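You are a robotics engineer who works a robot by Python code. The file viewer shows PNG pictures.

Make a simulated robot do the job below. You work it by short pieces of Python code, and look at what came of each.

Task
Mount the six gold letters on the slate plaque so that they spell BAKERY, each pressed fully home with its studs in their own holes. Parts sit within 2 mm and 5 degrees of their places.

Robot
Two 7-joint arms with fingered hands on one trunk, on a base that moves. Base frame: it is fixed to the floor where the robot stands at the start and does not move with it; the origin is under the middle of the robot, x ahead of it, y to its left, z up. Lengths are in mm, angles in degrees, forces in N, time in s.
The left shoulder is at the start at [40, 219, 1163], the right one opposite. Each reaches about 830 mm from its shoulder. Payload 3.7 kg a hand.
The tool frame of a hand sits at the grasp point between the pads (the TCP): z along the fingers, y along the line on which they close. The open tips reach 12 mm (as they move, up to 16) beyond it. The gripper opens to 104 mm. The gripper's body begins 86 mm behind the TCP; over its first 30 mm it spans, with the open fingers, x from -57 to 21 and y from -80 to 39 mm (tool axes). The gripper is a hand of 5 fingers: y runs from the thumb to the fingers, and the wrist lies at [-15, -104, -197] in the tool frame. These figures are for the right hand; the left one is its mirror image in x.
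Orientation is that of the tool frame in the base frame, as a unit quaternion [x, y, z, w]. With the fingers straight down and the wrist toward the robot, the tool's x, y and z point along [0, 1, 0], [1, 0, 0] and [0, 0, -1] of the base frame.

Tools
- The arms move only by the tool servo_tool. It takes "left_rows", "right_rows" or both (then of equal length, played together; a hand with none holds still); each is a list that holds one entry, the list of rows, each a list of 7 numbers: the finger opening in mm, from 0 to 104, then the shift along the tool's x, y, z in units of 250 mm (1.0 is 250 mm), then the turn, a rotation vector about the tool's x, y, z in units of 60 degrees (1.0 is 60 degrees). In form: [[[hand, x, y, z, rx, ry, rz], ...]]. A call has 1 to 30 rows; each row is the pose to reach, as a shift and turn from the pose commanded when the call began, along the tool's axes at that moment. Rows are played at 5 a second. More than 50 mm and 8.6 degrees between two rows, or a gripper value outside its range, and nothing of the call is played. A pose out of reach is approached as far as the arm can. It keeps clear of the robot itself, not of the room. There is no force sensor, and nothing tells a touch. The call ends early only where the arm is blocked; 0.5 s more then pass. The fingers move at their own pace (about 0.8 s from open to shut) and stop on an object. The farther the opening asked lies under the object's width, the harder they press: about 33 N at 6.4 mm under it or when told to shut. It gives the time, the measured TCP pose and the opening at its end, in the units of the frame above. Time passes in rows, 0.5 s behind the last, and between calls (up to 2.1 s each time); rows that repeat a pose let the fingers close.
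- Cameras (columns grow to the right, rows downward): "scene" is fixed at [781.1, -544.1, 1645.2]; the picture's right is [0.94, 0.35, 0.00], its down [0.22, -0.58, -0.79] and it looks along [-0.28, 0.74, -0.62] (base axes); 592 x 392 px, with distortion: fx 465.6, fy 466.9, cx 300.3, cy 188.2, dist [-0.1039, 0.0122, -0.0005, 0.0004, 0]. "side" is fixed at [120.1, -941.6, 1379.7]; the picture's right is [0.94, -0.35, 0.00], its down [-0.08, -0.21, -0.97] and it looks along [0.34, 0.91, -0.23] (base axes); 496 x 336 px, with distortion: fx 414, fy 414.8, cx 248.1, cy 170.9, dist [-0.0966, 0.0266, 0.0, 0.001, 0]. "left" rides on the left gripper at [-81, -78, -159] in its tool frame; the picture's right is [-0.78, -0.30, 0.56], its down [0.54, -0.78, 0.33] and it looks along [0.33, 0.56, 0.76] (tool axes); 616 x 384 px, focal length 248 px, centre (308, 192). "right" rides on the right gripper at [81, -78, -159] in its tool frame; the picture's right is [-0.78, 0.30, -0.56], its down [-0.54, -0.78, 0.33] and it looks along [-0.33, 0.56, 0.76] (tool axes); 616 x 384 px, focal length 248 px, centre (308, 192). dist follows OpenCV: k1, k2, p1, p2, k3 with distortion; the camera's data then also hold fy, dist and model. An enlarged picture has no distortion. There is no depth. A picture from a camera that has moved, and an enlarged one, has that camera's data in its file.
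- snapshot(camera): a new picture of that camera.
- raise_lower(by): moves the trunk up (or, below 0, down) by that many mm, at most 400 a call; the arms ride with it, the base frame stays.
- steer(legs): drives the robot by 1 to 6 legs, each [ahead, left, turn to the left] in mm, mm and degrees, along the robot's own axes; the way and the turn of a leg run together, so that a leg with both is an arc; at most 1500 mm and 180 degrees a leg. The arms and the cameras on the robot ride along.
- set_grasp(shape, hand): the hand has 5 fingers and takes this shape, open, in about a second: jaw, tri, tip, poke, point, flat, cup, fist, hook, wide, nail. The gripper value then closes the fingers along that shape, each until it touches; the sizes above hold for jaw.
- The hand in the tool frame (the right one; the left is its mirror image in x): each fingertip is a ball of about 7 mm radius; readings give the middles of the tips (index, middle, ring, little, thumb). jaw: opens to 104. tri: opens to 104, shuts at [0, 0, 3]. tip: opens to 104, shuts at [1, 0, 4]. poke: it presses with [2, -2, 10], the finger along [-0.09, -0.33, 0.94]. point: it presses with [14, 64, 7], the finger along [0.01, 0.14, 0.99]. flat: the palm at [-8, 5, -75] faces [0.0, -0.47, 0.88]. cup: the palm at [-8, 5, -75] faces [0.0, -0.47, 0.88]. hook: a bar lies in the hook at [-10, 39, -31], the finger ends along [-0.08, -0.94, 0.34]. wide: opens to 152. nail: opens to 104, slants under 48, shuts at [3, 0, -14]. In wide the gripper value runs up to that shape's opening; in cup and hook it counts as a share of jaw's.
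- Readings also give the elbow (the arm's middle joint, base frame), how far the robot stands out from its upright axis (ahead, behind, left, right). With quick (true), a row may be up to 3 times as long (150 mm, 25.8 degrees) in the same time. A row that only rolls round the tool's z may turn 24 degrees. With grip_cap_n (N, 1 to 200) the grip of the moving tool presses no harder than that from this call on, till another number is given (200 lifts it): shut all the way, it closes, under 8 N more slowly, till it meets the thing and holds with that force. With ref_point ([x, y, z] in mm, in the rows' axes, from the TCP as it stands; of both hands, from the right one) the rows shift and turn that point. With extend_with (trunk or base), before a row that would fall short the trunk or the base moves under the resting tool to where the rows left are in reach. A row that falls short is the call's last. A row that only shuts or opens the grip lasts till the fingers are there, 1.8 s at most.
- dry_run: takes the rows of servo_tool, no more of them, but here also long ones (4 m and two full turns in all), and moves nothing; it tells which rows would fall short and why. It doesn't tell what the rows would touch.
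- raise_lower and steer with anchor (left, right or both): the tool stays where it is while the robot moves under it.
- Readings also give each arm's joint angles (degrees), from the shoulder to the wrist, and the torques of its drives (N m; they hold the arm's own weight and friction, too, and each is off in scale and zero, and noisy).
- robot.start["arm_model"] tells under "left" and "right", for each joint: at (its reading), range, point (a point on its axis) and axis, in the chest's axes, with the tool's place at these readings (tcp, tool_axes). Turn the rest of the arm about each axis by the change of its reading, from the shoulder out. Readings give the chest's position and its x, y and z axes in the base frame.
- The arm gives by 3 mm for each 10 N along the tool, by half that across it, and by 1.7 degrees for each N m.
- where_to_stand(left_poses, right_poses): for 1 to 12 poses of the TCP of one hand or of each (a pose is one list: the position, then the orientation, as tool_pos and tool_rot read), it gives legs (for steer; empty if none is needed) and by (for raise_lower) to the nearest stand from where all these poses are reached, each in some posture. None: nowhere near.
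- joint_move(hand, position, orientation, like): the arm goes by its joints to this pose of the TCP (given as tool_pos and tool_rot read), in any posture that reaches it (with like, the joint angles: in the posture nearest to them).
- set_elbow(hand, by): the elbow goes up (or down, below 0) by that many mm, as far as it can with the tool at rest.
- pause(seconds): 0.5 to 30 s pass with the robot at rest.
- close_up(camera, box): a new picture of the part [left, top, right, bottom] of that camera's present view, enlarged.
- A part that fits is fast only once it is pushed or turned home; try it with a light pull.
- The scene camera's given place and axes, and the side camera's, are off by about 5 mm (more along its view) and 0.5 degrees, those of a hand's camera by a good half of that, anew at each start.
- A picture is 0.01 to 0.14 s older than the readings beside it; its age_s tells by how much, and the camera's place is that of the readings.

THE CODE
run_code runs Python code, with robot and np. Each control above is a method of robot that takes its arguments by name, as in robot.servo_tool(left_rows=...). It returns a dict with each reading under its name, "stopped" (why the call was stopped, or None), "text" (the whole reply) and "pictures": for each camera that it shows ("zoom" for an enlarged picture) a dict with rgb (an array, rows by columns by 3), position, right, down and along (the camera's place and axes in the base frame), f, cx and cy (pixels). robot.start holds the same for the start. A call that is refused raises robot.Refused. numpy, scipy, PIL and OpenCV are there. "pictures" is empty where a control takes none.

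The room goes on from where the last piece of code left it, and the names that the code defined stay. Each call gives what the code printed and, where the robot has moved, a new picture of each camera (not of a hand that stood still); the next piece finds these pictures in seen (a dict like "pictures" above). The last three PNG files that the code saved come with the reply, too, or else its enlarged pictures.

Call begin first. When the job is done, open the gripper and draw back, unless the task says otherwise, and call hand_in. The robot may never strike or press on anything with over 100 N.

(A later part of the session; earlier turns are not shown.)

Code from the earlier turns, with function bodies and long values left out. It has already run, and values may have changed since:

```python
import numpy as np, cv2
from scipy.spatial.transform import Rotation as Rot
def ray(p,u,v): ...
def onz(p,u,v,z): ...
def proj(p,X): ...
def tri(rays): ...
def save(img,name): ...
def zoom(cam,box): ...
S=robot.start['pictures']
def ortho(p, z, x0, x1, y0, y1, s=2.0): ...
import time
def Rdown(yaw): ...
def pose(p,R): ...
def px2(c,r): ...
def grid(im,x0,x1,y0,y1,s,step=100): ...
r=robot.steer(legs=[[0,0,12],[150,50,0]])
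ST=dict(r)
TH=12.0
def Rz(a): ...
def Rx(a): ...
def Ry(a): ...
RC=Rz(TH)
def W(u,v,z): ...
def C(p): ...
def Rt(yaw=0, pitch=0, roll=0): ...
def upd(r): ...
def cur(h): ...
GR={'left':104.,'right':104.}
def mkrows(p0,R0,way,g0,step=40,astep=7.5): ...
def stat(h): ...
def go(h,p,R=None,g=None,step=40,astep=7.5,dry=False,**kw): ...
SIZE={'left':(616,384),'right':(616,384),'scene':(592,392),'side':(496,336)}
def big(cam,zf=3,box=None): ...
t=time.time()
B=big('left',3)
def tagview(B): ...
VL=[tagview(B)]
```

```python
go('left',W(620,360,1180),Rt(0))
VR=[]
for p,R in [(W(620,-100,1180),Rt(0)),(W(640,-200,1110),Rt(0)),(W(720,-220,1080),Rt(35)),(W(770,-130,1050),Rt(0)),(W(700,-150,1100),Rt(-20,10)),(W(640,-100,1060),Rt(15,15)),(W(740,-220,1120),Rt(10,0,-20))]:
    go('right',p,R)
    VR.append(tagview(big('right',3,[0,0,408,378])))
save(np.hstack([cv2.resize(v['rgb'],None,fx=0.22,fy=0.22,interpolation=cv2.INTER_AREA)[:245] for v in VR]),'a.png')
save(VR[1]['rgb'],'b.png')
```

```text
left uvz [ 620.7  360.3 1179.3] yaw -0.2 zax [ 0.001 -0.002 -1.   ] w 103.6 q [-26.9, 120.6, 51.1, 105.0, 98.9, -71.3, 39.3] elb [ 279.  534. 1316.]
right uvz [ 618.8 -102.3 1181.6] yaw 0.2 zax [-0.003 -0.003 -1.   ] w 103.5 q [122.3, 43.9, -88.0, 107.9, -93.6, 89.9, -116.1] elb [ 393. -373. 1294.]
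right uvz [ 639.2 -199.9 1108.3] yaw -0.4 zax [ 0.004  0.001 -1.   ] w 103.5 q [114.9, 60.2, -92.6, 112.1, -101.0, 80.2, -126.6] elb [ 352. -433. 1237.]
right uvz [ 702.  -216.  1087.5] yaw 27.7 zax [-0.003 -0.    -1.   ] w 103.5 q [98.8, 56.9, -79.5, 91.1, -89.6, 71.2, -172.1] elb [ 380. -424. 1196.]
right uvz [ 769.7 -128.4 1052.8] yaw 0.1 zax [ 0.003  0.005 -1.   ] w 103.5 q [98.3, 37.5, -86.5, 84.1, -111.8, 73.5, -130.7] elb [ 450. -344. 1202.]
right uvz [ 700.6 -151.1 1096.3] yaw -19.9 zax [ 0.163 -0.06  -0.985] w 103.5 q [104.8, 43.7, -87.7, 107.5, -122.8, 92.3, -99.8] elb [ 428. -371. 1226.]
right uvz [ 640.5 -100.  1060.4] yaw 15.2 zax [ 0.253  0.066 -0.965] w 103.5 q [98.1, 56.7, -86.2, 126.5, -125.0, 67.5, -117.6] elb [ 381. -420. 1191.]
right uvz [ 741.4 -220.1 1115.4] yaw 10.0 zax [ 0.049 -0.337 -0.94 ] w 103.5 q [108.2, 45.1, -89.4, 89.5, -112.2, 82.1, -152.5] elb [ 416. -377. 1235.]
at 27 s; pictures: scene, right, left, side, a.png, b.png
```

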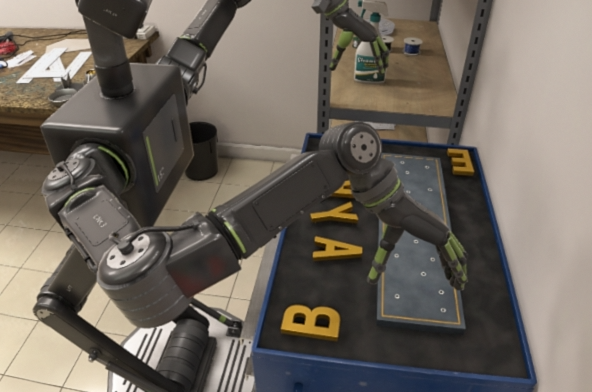

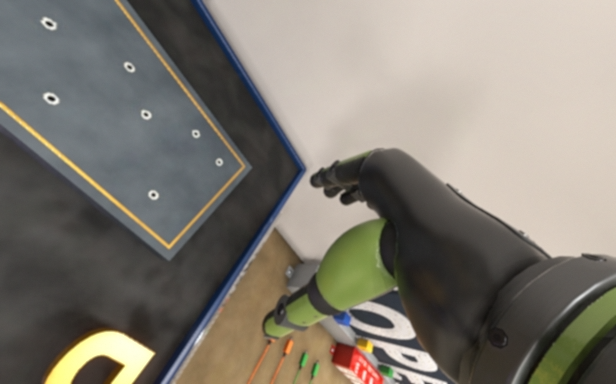

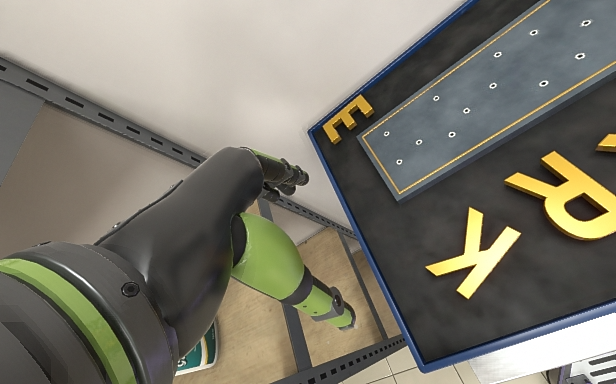

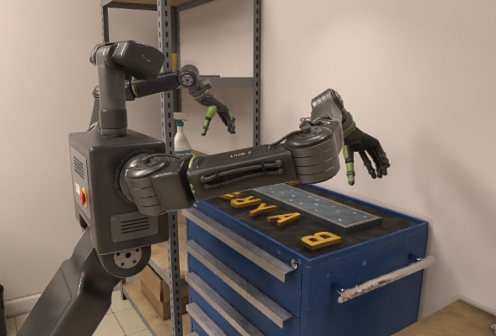

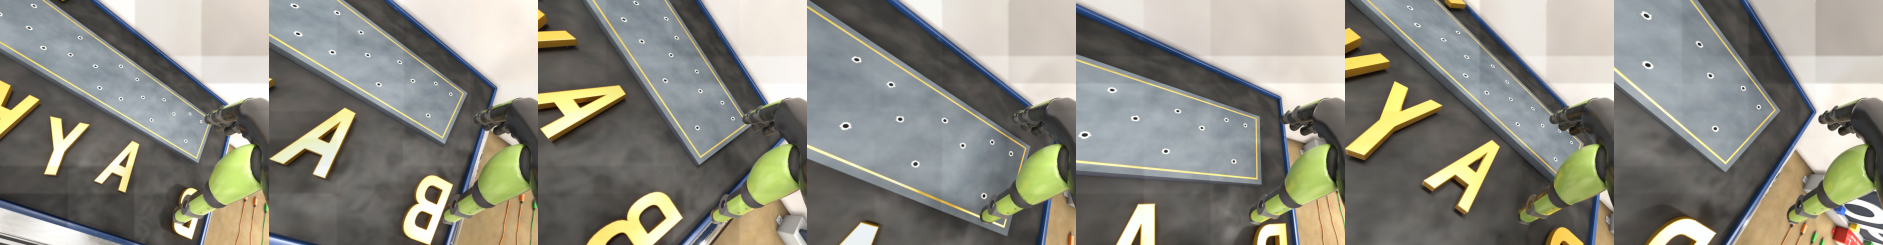

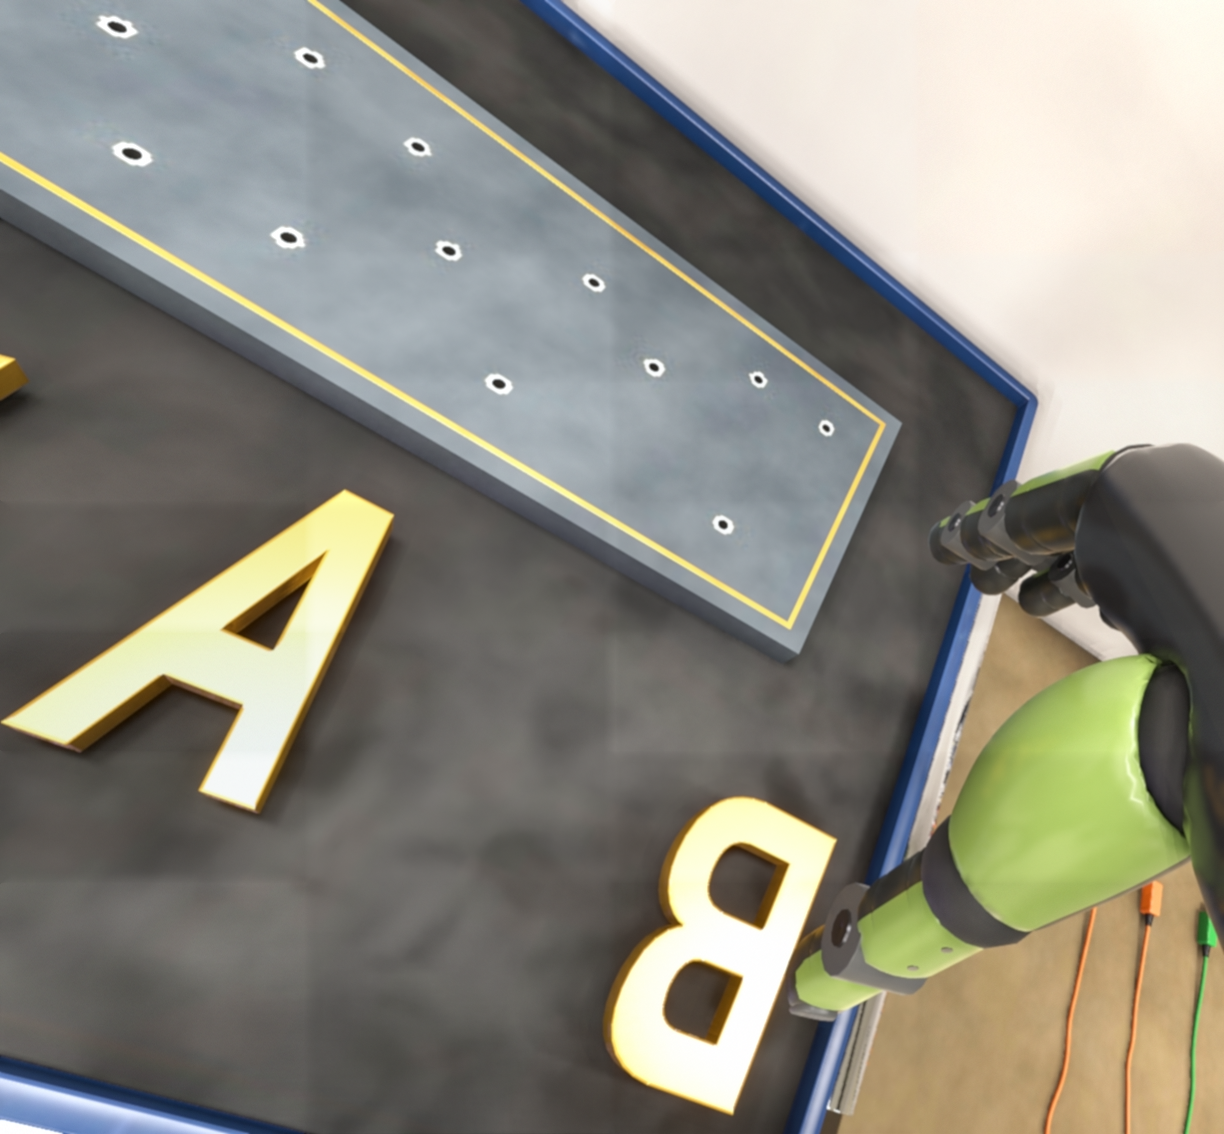

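```python
from scipy.optimize import least_squares
from scipy import ndimage as ndi
hp=[(225,355),(228,441),(281,414),(350,327),(343,430),(386,392),(482,299),(445,364),(506,409),(546,292),(567,388),(605,330),(659,275),(680,371),(720,290),(766,237),(822,225),(817,341)]
H0=np.array([list(px2(c+np.interp(c,[225,820],[22,9]),r+12))+[980.] for c,r in hp])
def patch(p,X,half,s):
    g=np.arange(-half,half+1e-6,1/s); A,Bv=np.meshgrid(g,g,indexing='ij')
    P=np.stack([X[0]+A.ravel(),X[1]+Bv.ravel(),np.full(A.size,X[2])],-1)
    uv=proj(p,P).reshape(A.shape+(2,)).astype(np.float32)
    return cv2.remap(p['rgb'],uv[...,0],uv[...,1],cv2.INTER_CUBIC),g,uv
def findhole(p,X,half=16,s=5):
    if (X-p['position'])@p['along']<30: return None
    im,g,uv=patch(p,X,half,s)
    gr=im.astype(np.float32).min(2)
    k=np.arange(-6,6.01,1/s); rr=np.hypot(*np.meshgrid(k,k))
    T=np.where(rr<2.2,0.1,np.where(rr<4.2,1,0.5)).astype(np.float32)
    m=cv2.matchTemplate(gr,T,cv2.TM_CCOEFF_NORMED); _,mx,_,loc=cv2.minMaxLoc(m)
    if mx<0.7: return None
    c=np.array([g[loc[1]+len(k)//2],g[loc[0]+len(k)//2]])
    Y=X+np.array([c[0],c[1],0])
    for it in range(2):
        im,g2,uv=patch(p,Y,6,10); hh,ww=p['rgb'].shape[:2]
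        if uv.min()<1 or uv[...,0].max()>ww-2 or uv[...,1].max()>hh-2: return None
        gr=im.astype(np.float32).mean(2); A,Bv=np.meshgrid(g2,g2,indexing='ij'); rr=np.hypot(A,Bv)
        lo=np.median(gr[rr<1]); hi=np.percentile(gr[(rr>2.5)&(rr<4)],70)
        w=np.clip(((lo+hi)/2-gr)/(0.4*(hi-lo))+0.5,0,1)*(rr<3.2)
        Y=Y+np.array([(w*A).sum()/w.sum(),(w*Bv).sum()/w.sum(),0])
    return proj(p,Y)[0],Y,mx,np.sqrt(w.sum()/100/np.pi)
def detect(v,H,half=16):
    v['obs']={}
    for i,X in enumerate(H):
        f=findhole(v,X,half)
        if f is not None: v['obs'][i]=f
    return v['obs']
for v in VL+VR:
    o=detect(v,H0); print(v['cam'],len(o),list(o),np.mean([o[i][1]-H0[i] for i in o],0).round(1),np.std([o[i][1]-H0[i] for i in o],0).round(1),np.mean([o[i][3] for i in o]).round(2))
```

```text
left 12 [0, 1, 2, 3, 4, 5, 6, 7, 8, 9, 10, 11] [0.6 2.5 0. ] [0.8 0.9 0. ] 2.24
left 12 [0, 1, 2, 3, 4, 5, 6, 7, 8, 9, 10, 11] [0.  1.8 0. ] [0.9 1.1 0. ] 2.22
left 10 [0, 1, 2, 3, 4, 5, 6, 7, 8, 9] [2.7 1.8 0. ] [1.1 1.3 0. ] 2.3
left 9 [0, 1, 2, 3, 4, 5, 6, 7, 8] [1.8 2.1 0. ] [1.1 1.2 0. ] 2.27
left 16 [0, 1, 2, 3, 4, 5, 6, 7, 8, 9, 10, 11, 12, 13, 14, 15] [-0.7  0.8  0. ] [1.3 2.1 0. ] 2.17
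left 7 [0, 1, 2, 3, 4, 5, 7] [1.3 3.8 0. ] [0.9 0.8 0. ] 2.3
right 17 [0, 2, 3, 4, 5, 6, 7, 8, 9, 10, 11, 12, 13, 14, 15, 16, 17] [1.9 0.9 0. ] [0.2 1.3 0. ] 1.92
right 12 [6, 7, 8, 9, 10, 11, 12, 13, 14, 15, 16, 17] [2.2 1.  0. ] [0.2 1.4 0. ] 2.04
right 11 [6, 8, 9, 10, 11, 12, 13, 14, 15, 16, 17] [1.5 0.1 0. ] [0.3 0.8 0. ] 2.0
right 10 [6, 9, 10, 11, 12, 13, 14, 15, 16, 17] [2.  0.6 0. ] [0.2 1.1 0. ] 2.2
right 8 [9, 11, 12, 13, 14, 15, 16, 17] [1.  0.3 0. ] [0.2 1.2 0. ] 2.11
right 16 [2, 3, 4, 5, 6, 7, 8, 9, 10, 11, 12, 13, 14, 15, 16, 17] [2.4 0.7 0. ] [0.4 0.8 0. ] 1.89
right 7 [11, 12, 13, 14, 15, 16, 17] [0.7 0.1 0. ] [0.3 0.7 0. ] 2.17
at 27 s; pictures: none, as the robot has not moved
```

```python
def camR(p):
    M=np.column_stack([p['right'],p['down'],p['along']]); U,_,Vt=np.linalg.svd(M); return U@Vt
def adj(p,d):
    """shift (cam axes, mm) and turn (deg) of the camera"""
    R=camR(p); q=dict(p); R2=R@Rot.from_rotvec(np.radians(d[3:6])).as_matrix()
    q['position']=np.array(p['position'])+R@d[:3]; q['right'],q['down'],q['along']=R2.T
    return q
VV=VL+VR
def res(x,sp=0.3,sr=0.08):
    H=np.c_[x[:36].reshape(18,2),np.full(18,x[36])]
    H[:,2]+= (H[:,:2]-H[:,:2].mean(0))@x[37:39]/100
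    cal={'left':x[39:46],'right':x[46:53]}; dv=x[53:].reshape(-1,6)
    out=[]
    for v,d in zip(VV,dv):
        c=cal[v['cam']]; q=adj(v,c[:6]+d); q['f']=v['f']*(1+c[6]/100)
        ids=list(v['obs']); out.append(((proj(q,H[ids])-np.array([v['obs'][i][0] for i in ids]))/0.3).ravel())
    out+= [dv[:,:3].ravel()/sp,dv[:,3:].ravel()/sr,cal['left']/[3,3,3,.4,.4,.4,1],cal['right']/[3,3,3,.4,.4,.4,1],x[37:39]/0.05]
    return np.concatenate(out)
x0=np.r_[H0[:,:2].ravel(),980,0,0,np.zeros(14),np.zeros(6*len(VV))]
sol=least_squares(res,x0); x=sol.x
nobs=sum(len(v['obs']) for v in VV)*2
print('rms px',np.sqrt(np.mean(sol.fun[:nobs]**2))*0.3,'z',x[36:39]); print(x[39:46].round(2),x[46:53].round(2)); print(x[53:].reshape(-1,6).round(2))
cov=np.linalg.inv(sol.jac.T@sol.jac); print(np.sqrt(np.diag(cov))[[0,1,36,39,40,41,42,43,44,45]].round(2))
H=np.c_[x[:36].reshape(18,2),np.full(18,x[36])]
print(np.array([C(h) for h in H]).round(1))
```

```text
rms px 0.0921073914671212 z [9.81392394e+02 3.04535719e-03 5.66695829e-03]
[-1.99 -0.56 -6.39 -0.11 -0.26  0.02 -0.17] [-0.75 -0.06 -0.11  0.14  0.08  0.03 -0.01]
[[ 0.41 -0.13  0.29  0.02  0.05  0.06]
 [-0.22  0.3   0.04 -0.08 -0.02  0.06]
 [ 0.09  0.44  0.32 -0.02  0.03  0.05]
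 [-0.09 -0.4  -0.28  0.06  0.   -0.13]
 [-0.14 -0.05 -0.46 -0.05 -0.06 -0.05]
 [-0.06 -0.17  0.02  0.05 -0.02  0.01]
 [-0.19  0.06  0.32 -0.06 -0.05  0.04]
 [-0.65 -0.22  0.87 -0.06 -0.01 -0.  ]
 [ 0.16 -0.17 -0.23  0.08  0.01 -0.03]
 [ 0.07  0.22 -0.29 -0.05 -0.03 -0.06]
 [-0.29 -0.1   0.97  0.04  0.   -0.05]
 [ 0.05  0.19 -1.01  0.03 -0.    0.01]
 [ 0.84  0.02 -0.62  0.02  0.08  0.09]]
[0.46 0.46 0.74 0.6  0.54 0.75 0.07 0.07 0.06 0.16]
[[ 811.8  263.3  981.4]
 [ 751.8  272.8  981.4]
 [ 762.1  233.   981.4]
 [ 812.4  173.4  981.4]
 [ 742.4  192.9  981.4]
 [ 762.6  158.1  981.4]
 [ 813.1   78.5  981.4]
 [ 772.9  113.2  981.4]
 [ 733.3   78.   981.4]
 [ 808.5   33.6  981.4]
 [ 738.6   33.1  981.4]
 [ 773.8   -1.6  981.4]
 [ 804.   -46.3  981.4]
 [ 734.1  -46.8  981.4]
 [ 784.3  -86.4  981.4]
 [ 814.6 -126.2  981.4]
 [ 814.8 -166.1  981.4]
 [ 734.8 -146.7  981.4]]
at 27 s; pictures: none, as the robot has not moved
```

```python
CAL={'left':x[39:46].copy(),'right':x[46:53].copy()}
def calib(v,d=np.zeros(6)):
    c=CAL[v['cam']]; q=adj(v,c[:6]+d); q['f']=v['f']*(1+c[6]/100); return q
VC=[calib(v,d) for v,d in zip(VV,x[53:].reshape(-1,6))]
ZP=981.4
# grid fit
Hc=(Rz(12.43).T@(H-H[7]).T).T; print(Hc[:,:2].round(2))
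Gd=np.round(Hc[:,:2]/5)*5
def fr(y): return ((Rz(y[0])[:2,:2]@(Gd*y[3]).T).T+y[1:3]-H[:,:2]).ravel()
s2=least_squares(fr,[12.4,*H[7,:2],1]); print(s2.x,np.abs(s2.fun).max())
TH=float(s2.x[0]); RC=Rz(TH)
H=np.c_[(RC[:2,:2]@Gd.T).T+s2.x[1:3],np.full(18,ZP)]
HC=np.array([C(h) for h in H]); print(HC.round(1))
def orthoC(p,z,u0,u1,v0,v1,s=2.0):
    us=u1-np.arange(int((u1-u0)*s))/s; vs=v1-np.arange(int((v1-v0)*s))/s
    X,Y=np.meshgrid(us,vs,indexing='ij')
    P=np.stack([X.ravel(),Y.ravel(),np.full(X.size,z)],-1)@RC.T
    uv=proj(p,P).reshape(X.shape+(2,)).astype(np.float32)
    return cv2.remap(p['rgb'],uv[...,0],uv[...,1],cv2.INTER_CUBIC)
b=(520,980,-290,400)
save(grid(orthoC(VC[0],985,*b,2),*b,2,50),'a.png');save(grid(orthoC(VC[6],985,*b,2),*b,2,50),'b.png')
```

```text
[[ 4.0010e+01  1.4975e+02]
 [-1.9940e+01  1.5977e+02]
 [-9.9500e+00  1.1982e+02]
 [ 3.9970e+01  5.9870e+01]
 [-2.9930e+01  7.9890e+01]
 [-9.9800e+00  4.4930e+01]
 [ 3.9920e+01 -3.4980e+01]
 [ 0.0000e+00  0.0000e+00]
 [-3.9930e+01 -3.4910e+01]
 [ 3.4930e+01 -7.9880e+01]
 [-3.4950e+01 -7.9840e+01]
 [-3.0000e-02 -1.1482e+02]
 [ 2.9900e+01 -1.5978e+02]
 [-4.0010e+01 -1.5972e+02]
 [ 9.8900e+00 -1.9971e+02]
 [ 3.9840e+01 -2.3971e+02]
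 [ 3.9820e+01 -2.7965e+02]
 [-4.0100e+01 -2.5960e+02]]
[ 12.4050064  732.49381734 271.44160192   0.99854837] 0.04279948686564694
[[ 813.7  257.7  981.4]
 [ 753.7  267.7  981.4]
 [ 763.7  227.7  981.4]
 [ 813.7  167.7  981.4]
 [ 743.7  187.7  981.4]
 [ 763.7  152.7  981.4]
 [ 813.7   72.7  981.4]
 [ 773.7  107.7  981.4]
 [ 733.7   72.7  981.4]
 [ 808.7   27.7  981.4]
 [ 738.7   27.7  981.4]
 [ 773.7   -7.3  981.4]
 [ 803.7  -52.3  981.4]
 [ 733.7  -52.3  981.4]
 [ 783.7  -92.3  981.4]
 [ 813.7 -132.3  981.4]
 [ 813.7 -172.3  981.4]
 [ 733.7 -152.3  981.4]]
at 27 s; pictures: a.png, b.png
```

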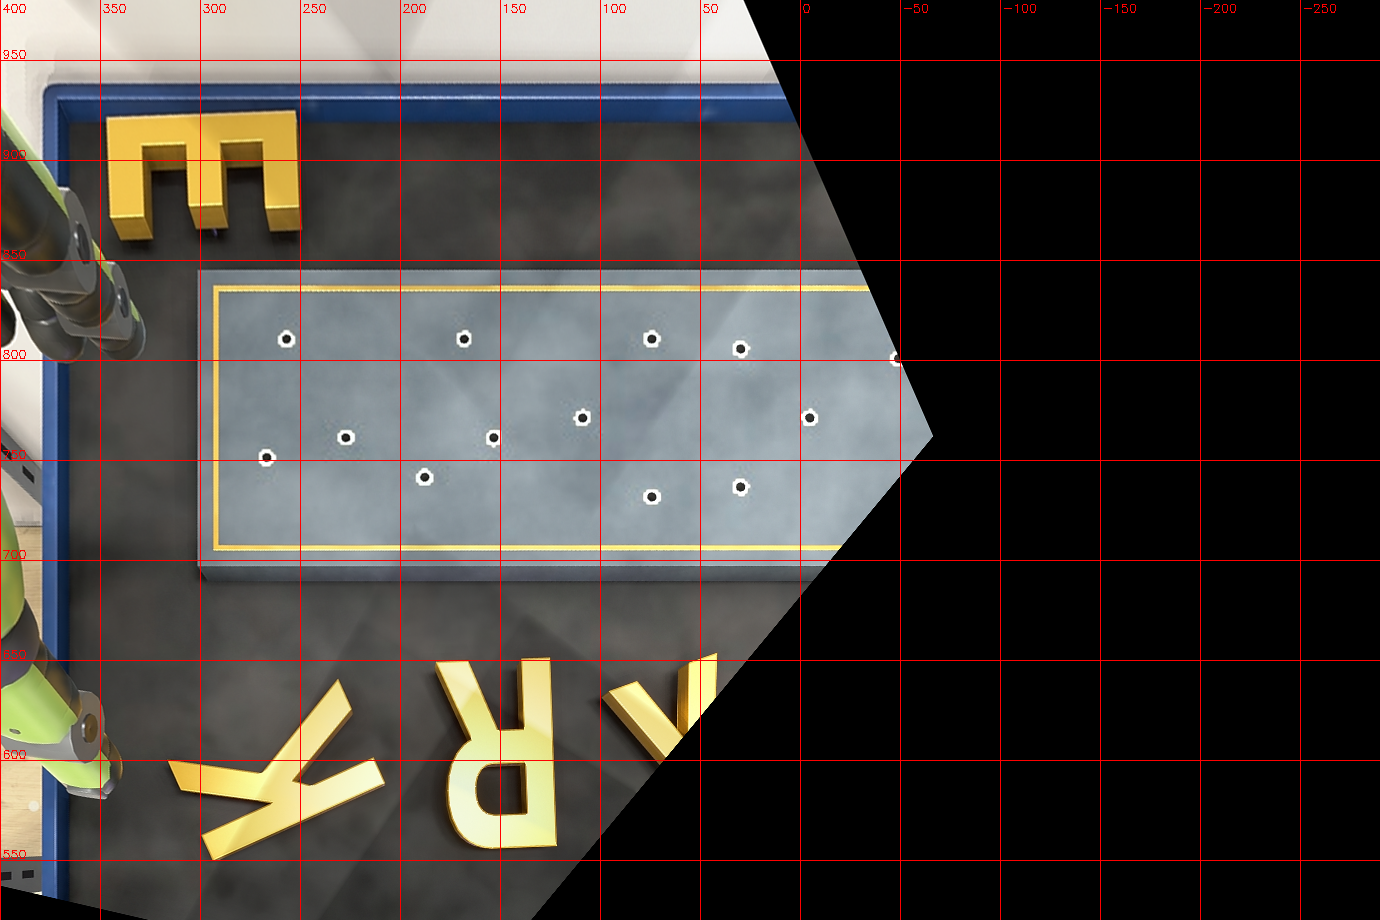

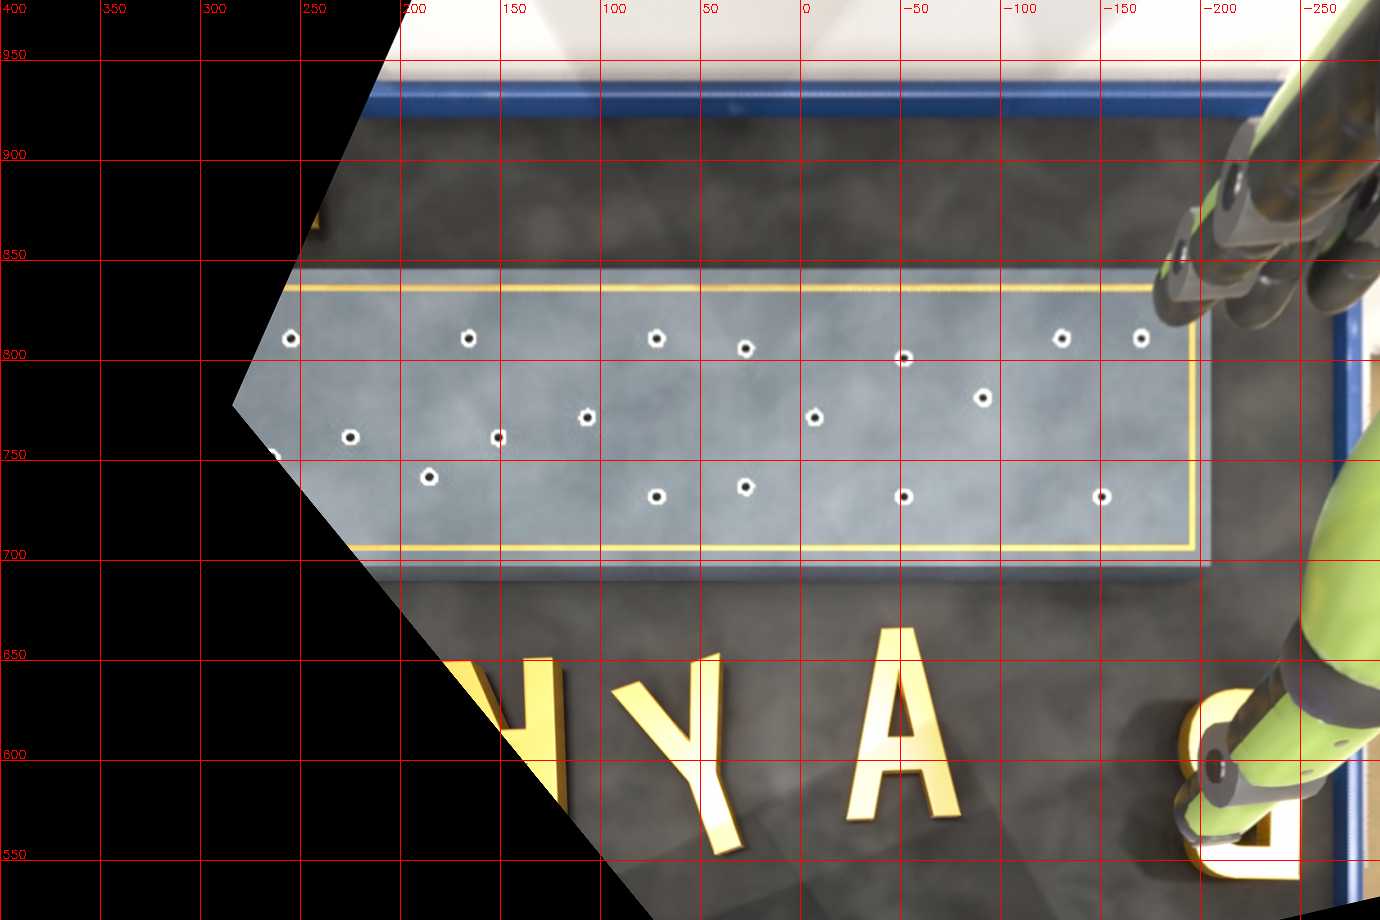

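```python
go('right',W(680,-150,1130),Rt(0))
def setg(h,g,n=1,**kw):
    r=upd(robot.servo_tool(**{h+'_rows':[[[float(g),0,0,0,0,0,0]]*n]},**kw)); GR[h]=float(g); return r
def shape(h,s):
    r=upd(robot.set_grasp(shape=s,hand=h)); GR[h]=float(r[h+'_width']); return r
def look(cam,X,half,zf=None):
    """close-up centred on a base-frame point; half = half width in px of the plain view"""
    p=S[cam] if cam in('scene','side') else robot.snapshot(camera=cam)['pictures'][cam]
    c=proj(p,X)[0]; w,h=SIZE[cam]; hh=half*h/w
    x0=np.clip(c[0]-half,0,w-2*half); y0=np.clip(c[1]-hh,0,h-2*hh)
    z=robot.close_up(camera=cam,box=[float(x0),float(y0),float(x0+2*half),float(y0+2*hh)])['pictures']['zoom']
    z=dict(z); z['cx']-=0.5; z['cy']-=0.5; z['cam']=cam
    return z
rowsI=[]
for sh in ['jaw','tri','tip']:
    shape('right',sh); ims=[]
    for g in [95,55,20]:
        r=setg('right',g); print(sh,g,r['right_width'],r['right_fingertips'])
        ims.append(look('side',cur('right')[0]+[0,0,35],45)['rgb'])
    rowsI.append(np.hstack(ims))
save(np.vstack(rowsI),'a.png')
```

```text
right uvz [ 678.2 -150.8 1133.2] yaw -0.1 zax [ 0.004 -0.002 -1.   ] w 103.5 q [108.0, 47.3, -82.5, 101.5, -104.1, 85.8, -126.5] elb [ 407. -391. 1238.]
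jaw 95 97.0 [[5.9, 53.7, 3.8], [-10.7, 54.5, 3.3], [-26.4, 54.3, -0.1], [-43.7, 53.7, -17.2], [-0.4, -55.2, 3.3]]
jaw 55 53.6 [[5.9, 34.0, 4.1], [-11.3, 34.3, 3.9], [-26.8, 35.2, 0.4], [-41.9, 37.2, -11.8], [0.0, -34.7, 3.0]]
jaw 20 19.5 [[6.0, 11.8, 2.9], [-10.9, 15.7, 3.3], [-26.5, 17.9, 1.1], [-42.9, 19.9, -12.2], [1.3, -10.4, 0.5]]
tri 95 96.0 [[9.1, 53.2, 3.4], [-8.9, 54.1, 3.9], [-24.7, -6.8, -54.5], [-37.2, -8.5, -62.7], [-0.2, -54.2, 2.7]]
tri 55 53.6 [[9.4, 33.8, 3.7], [-9.5, 35.4, 4.0], [-24.7, -6.8, -54.5], [-36.3, -7.0, -62.4], [-0.4, -35.3, 2.7]]
tri 20 17.9 [[8.1, 16.8, 4.1], [-8.2, 16.9, 4.6], [-25.1, -6.8, -56.6], [-36.8, -8.1, -61.9], [-0.3, -17.2, 2.5]]
tip 95 95.5 [[-0.5, 54.6, 4.3], [-8.8, -3.9, -47.9], [-25.3, -7.9, -55.8], [-36.1, -7.9, -61.9], [-0.1, -54.9, 3.2]]
tip 55 53.8 [[-0.1, 33.9, 3.7], [-8.4, -3.7, -46.9], [-25.3, -7.9, -55.8], [-36.1, -7.9, -61.9], [0.2, -34.9, 2.4]]
tip 20 16.9 [[-0.5, 15.2, 3.8], [-9.2, -3.6, -47.3], [-25.2, -6.9, -56.1], [-37.1, -8.7, -62.2], [-0.1, -15.7, 2.3]]
at 41 s; pictures: scene, right, side, a.png
```

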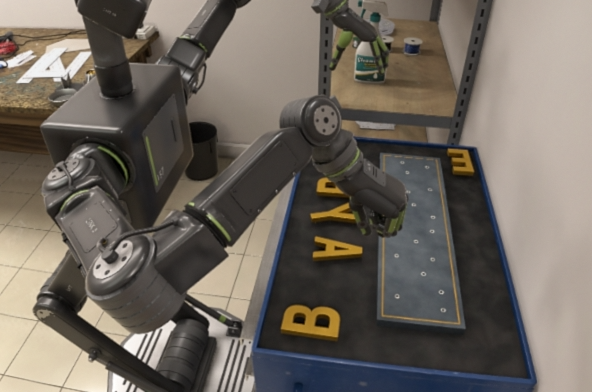

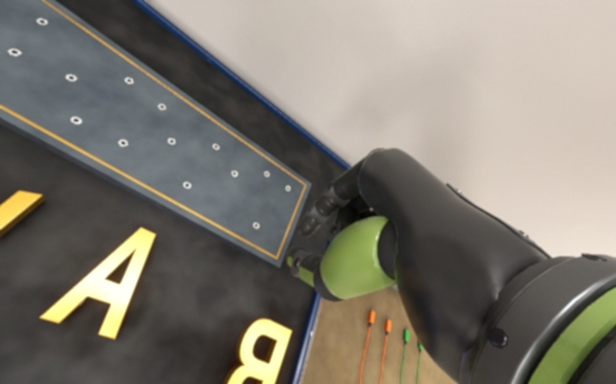

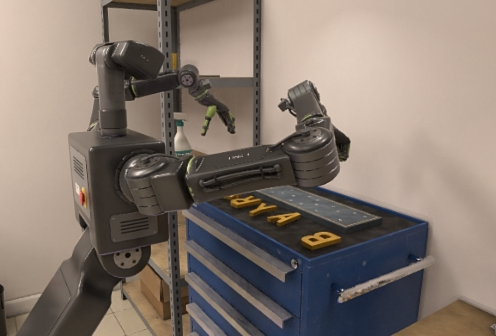

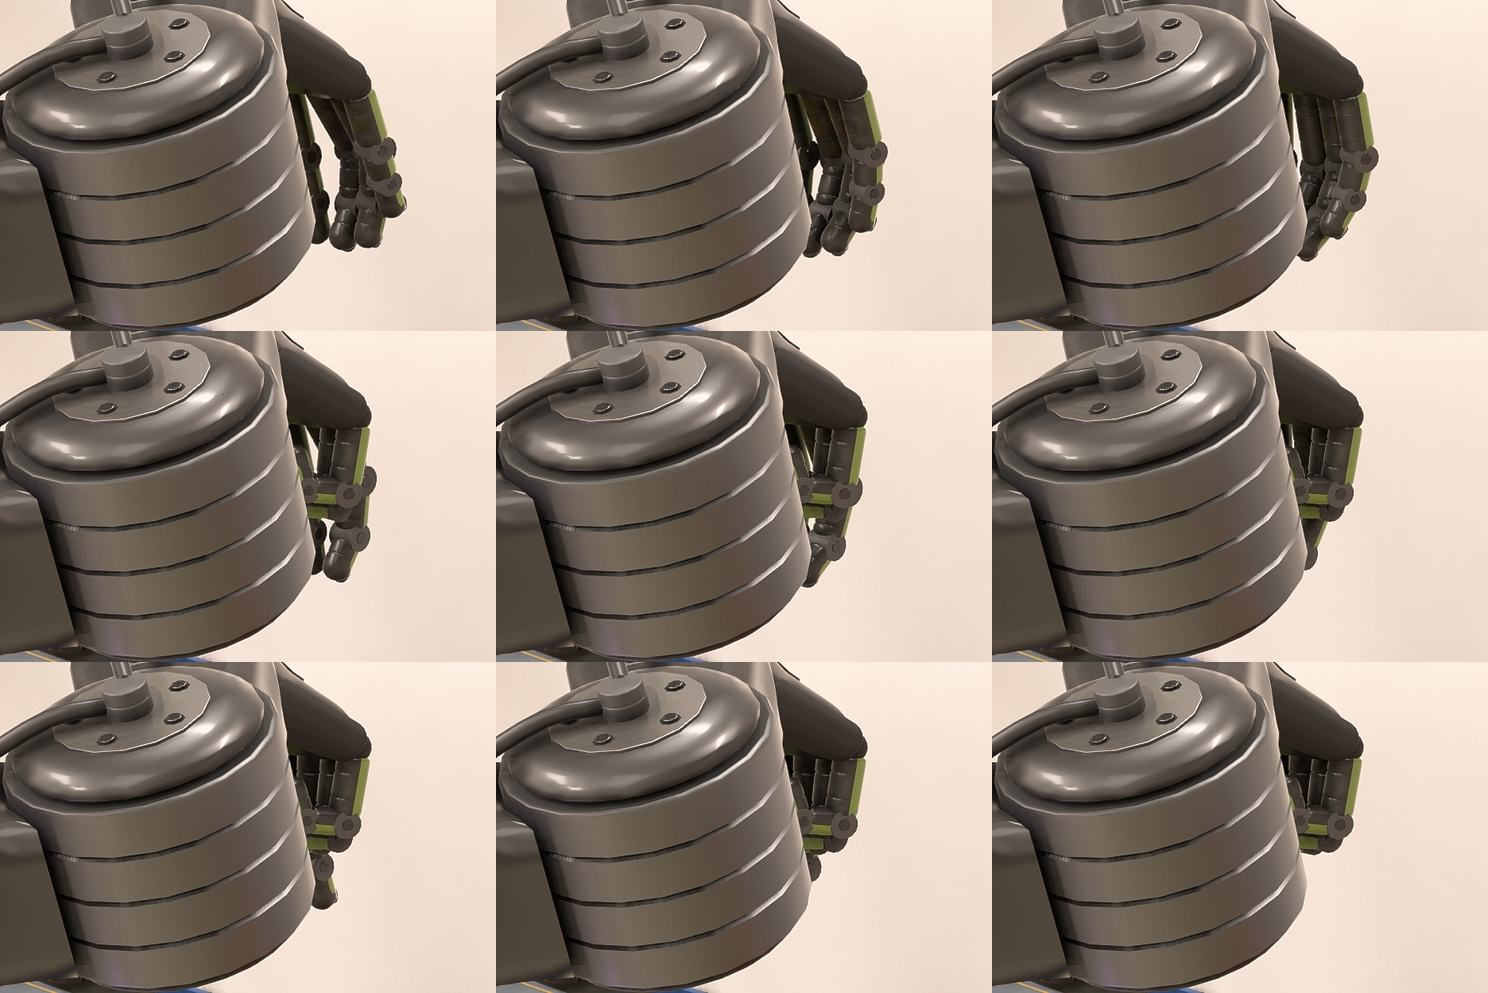

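```python
rowsI=[]
for sh in ['tri','tip']:
    shape('left',sh); ims=[]
    for g in [95,70,45]:
        r=setg('left',g,3); print(sh,g,r['left_width'],r['left_fingertips'])
        ims.append(look('side',cur('left')[0]+[0,0,25],42)['rgb'])
    rowsI.append(np.hstack(ims))
save(np.vstack(rowsI),'a.png')
def Hof(y): return np.c_[(Rz(y[0])[:2,:2]@Gd.T).T+y[1:3],np.full(18,y[3])]
def res2(x,sp=0.45,sr=0.07):
    Hh=Hof(x[:4]); cal={'left':x[4:11],'right':x[11:18]}; dv=x[18:].reshape(-1,6); out=[]
    for v,d in zip(VV,dv):
        c=cal[v['cam']]; q=adj(v,c[:6]+d); q['f']=v['f']*(1+c[6]/100)
        ids=list(v['obs']); out.append(((proj(q,Hh[ids])-np.array([v['obs'][i][0] for i in ids]))/0.15).ravel())
    out+= [dv[:,:3].ravel()/sp,dv[:,3:].ravel()/sr,cal['left']/[3,3,3,.4,.4,.4,.3],cal['right']/[3,3,3,.4,.4,.4,.3]]
    return np.concatenate(out)
sol=least_squares(res2,np.r_[s2.x[:3],981,np.zeros(14+6*len(VV))]); x=sol.x
print('rms',np.sqrt(np.mean(sol.fun[:nobs]**2))*0.15,x[:4],x[4:11].round(2),x[11:18].round(2)); print(x[18:].reshape(-1,6).std(0))
print(np.sqrt(np.diag(np.linalg.inv(sol.jac.T@sol.jac)))[:18].round(2))
CAL={'left':x[4:11].copy(),'right':x[11:18].copy()}
VC=[calib(v,d) for v,d in zip(VV,x[18:].reshape(-1,6))]
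TH=float(x[0]);RC=Rz(TH);ZP=float(x[3]);H=Hof(x[:4]);HC=np.array([C(h) for h in H]);print(HC[7])
```

```text
tri 95 94.6 [[-7.5, 54.8, 4.4], [8.9, 54.7, 4.1], [25.6, -7.6, -56.1], [36.5, -8.1, -61.3], [-0.1, -55.5, 2.4]]
tri 70 67.0 [[-8.1, 42.0, 3.8], [9.0, 42.7, 4.2], [24.3, -6.9, -54.9], [37.1, -7.9, -61.2], [0.0, -41.8, 3.5]]
tri 45 43.0 [[-7.7, 29.2, 3.7], [9.4, 29.4, 3.9], [24.3, -6.9, -54.9], [36.4, -7.7, -61.6], [-0.5, -29.7, 3.0]]
tip 95 92.6 [[-0.1, 53.9, 4.3], [8.8, -4.2, -46.7], [24.3, -6.9, -54.9], [36.4, -7.7, -61.6], [0.4, -55.5, 3.0]]
tip 70 66.9 [[0.1, 40.9, 4.0], [8.8, -4.2, -46.7], [24.3, -6.9, -54.9], [36.4, -7.7, -61.6], [-0.1, -43.1, 3.5]]
tip 45 45.4 [[0.2, 29.5, 4.4], [8.8, -4.2, -46.7], [24.3, -6.9, -54.9], [37.2, -7.6, -61.9], [-0.2, -30.4, 3.3]]
rms 0.04644900677484498 [ 12.40288153 732.64880124 271.46388781 980.76479257] [-1.94 -0.34 -6.59 -0.11 -0.25  0.02 -0.01] [-0.62  0.32  0.13  0.15  0.05  0.02  0.02]
[0.47913197 0.36593762 0.73028055 0.0406013  0.03327573 0.05486859]
[0.07 0.46 0.45 0.79 0.63 0.52 0.69 0.05 0.04 0.06 0.05 0.64 0.51 0.71
 0.05 0.04 0.06 0.05]
[773.8560815  107.766755   980.76479257]
at 50 s; pictures: scene, left, side, a.png
```

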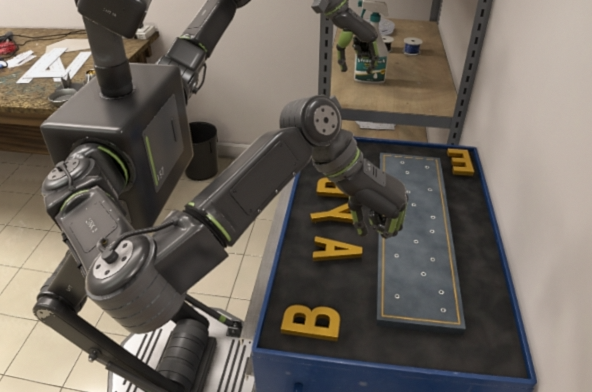

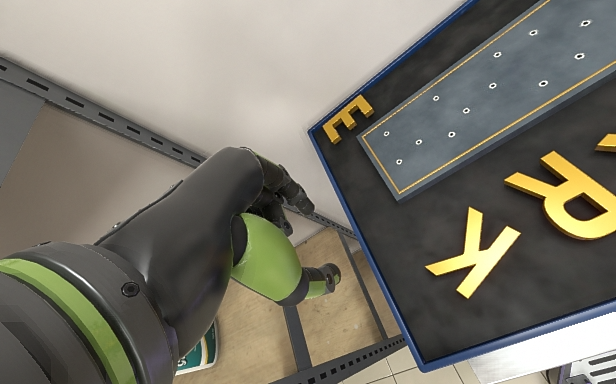

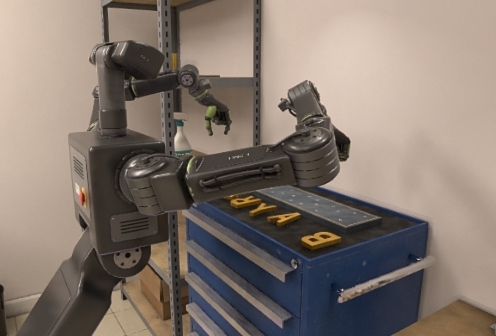

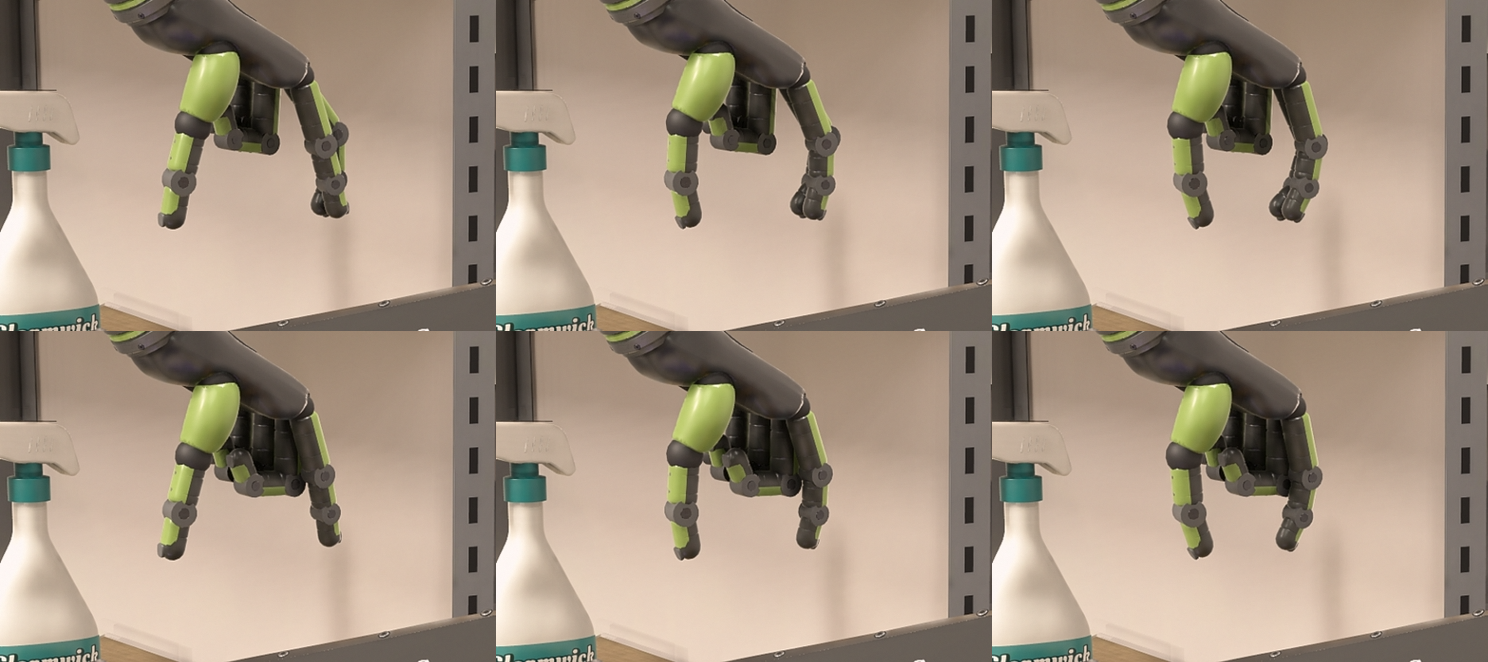

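```python
def goldmask(im):
    im=im.astype(np.float32); return ((im[...,0]>150)&(im[...,1]>110)).astype(np.float32)
def bestz(va,vb,box,zs):
    sc=[]
    for z in zs:
        a=orthoC(va,z,*box,4).astype(np.float32).mean(2); b=orthoC(vb,z,*box,4).astype(np.float32).mean(2)
        ga=np.stack(np.gradient(cv2.GaussianBlur(a,(0,0),1.2))); gb=np.stack(np.gradient(cv2.GaussianBlur(b,(0,0),1.2)))
        sc.append((ga*gb).sum()/np.sqrt((ga**2).sum()*(gb**2).sum()))
    return zs[int(np.argmax(sc))],max(sc)
zs=np.arange(975,995,0.25)
print('R',bestz(VC[0],VC[4],(545,665,110,195),zs)); print('K',bestz(VC[0],VC[1],(540,650,200,325),zs))
print('A',bestz(VC[6],VC[7],(560,675,-90,-15),zs),bestz(VC[7],VC[11],(560,675,-90,-15),zs)); print('Y',bestz(VC[6],VC[11],(545,665,20,100),zs))
print('E',bestz(VC[0],VC[5],(860,930,240,355),zs))
shape('right','tri'); go('right',W(670,-270,1100),Rt(0),g=104)
vB=calib(tagview(big('right',3,[0,100,408,378])))
save(vB['rgb'],'a.png')
```

```text
R (np.float64(983.0), np.float32(0.88602287))
K (np.float64(982.75), np.float32(0.8853099))
A (np.float64(983.0), np.float32(0.9440419)) (np.float64(983.0), np.float32(0.9096089))
Y (np.float64(983.0), np.float32(0.8596129))
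E (np.float64(981.0), np.float32(0.87001354))
right uvz [ 672.  -270.4 1098.3] yaw 0.2 zax [ 0.004 -0.002 -1.   ] w 98.2 q [103.4, 64.3, -82.5, 102.2, -103.0, 78.3, -141.9] elb [ 335. -447. 1202.]
at 53 s; pictures: scene, right, side, a.png
```

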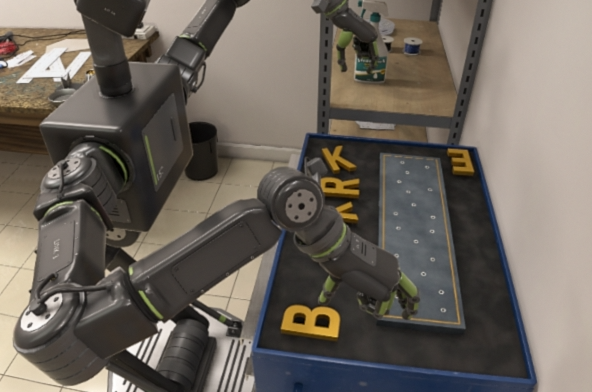

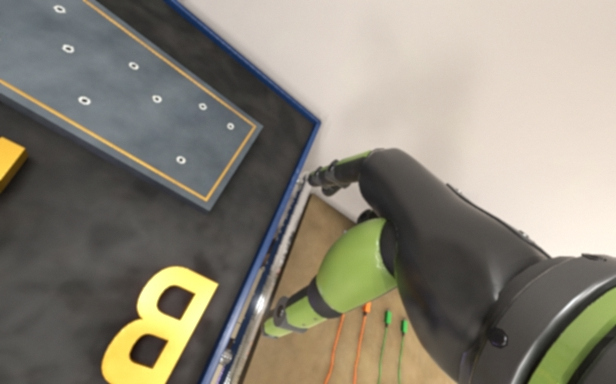

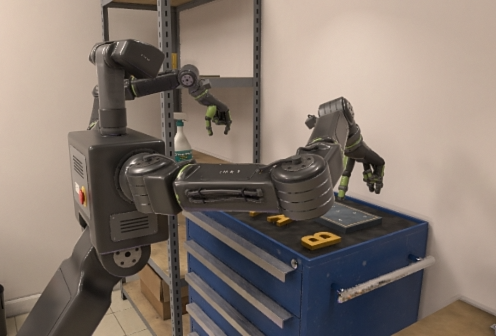

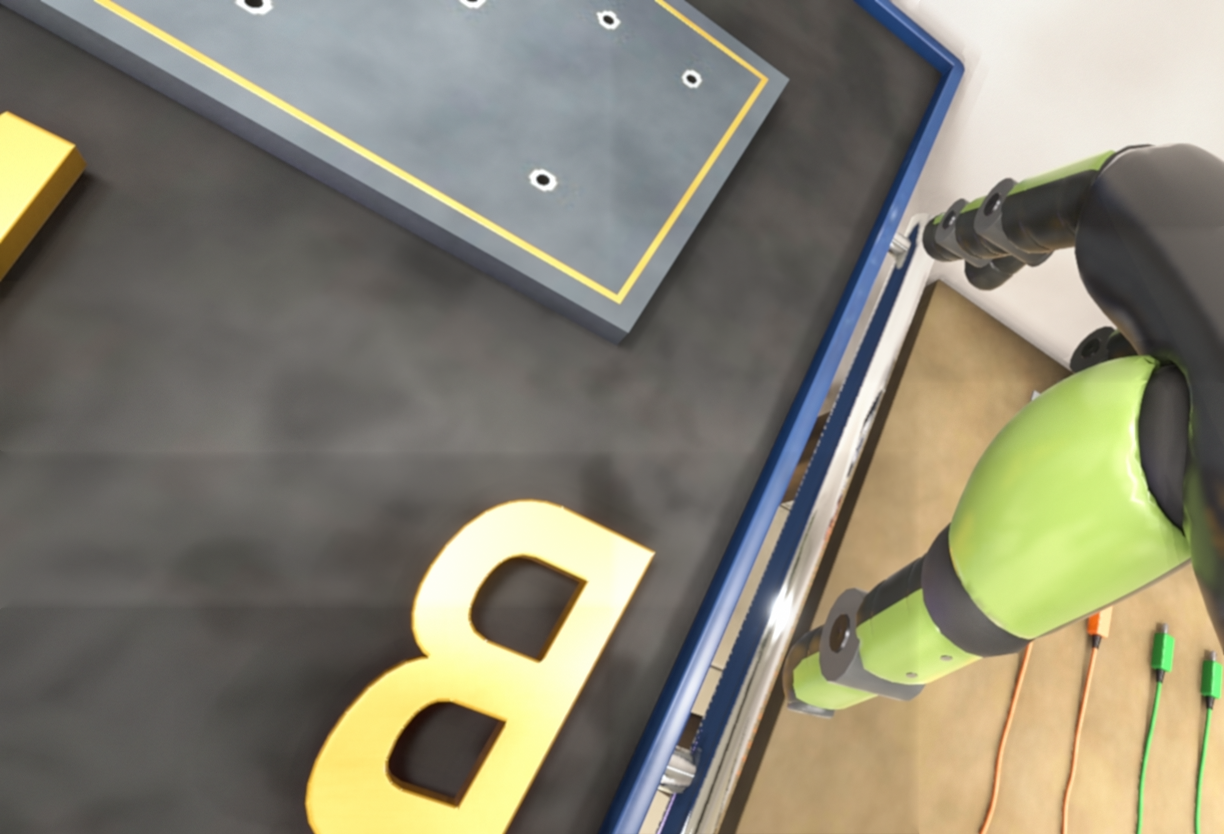

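```python
ZL=983.0
src={'B':(VC[7],(588,-222)),'A':(VC[6],(620,-51)),'K':(VC[0],(595,262)),'E':(VC[5],(898,298)),'R':(VC[0],(604,152)),'Y':(VC[6],(604,60))}
ims=[]
for k,(v,(u,vv)) in src.items():
    b=(u-60,u+60,vv-60,vv+60); im=orthoC(v,ZL,*b,5).copy()
    cv2.putText(im,k,(10,30),0,1,(255,0,0),2); ims.append(im)
save(np.vstack([np.hstack(ims[:3]),np.hstack(ims[3:])]),'a.png')
print(robot.pause(seconds=1)['right_width'])
```

```text
98.2
at 54 s; pictures: scene, side, a.png
```

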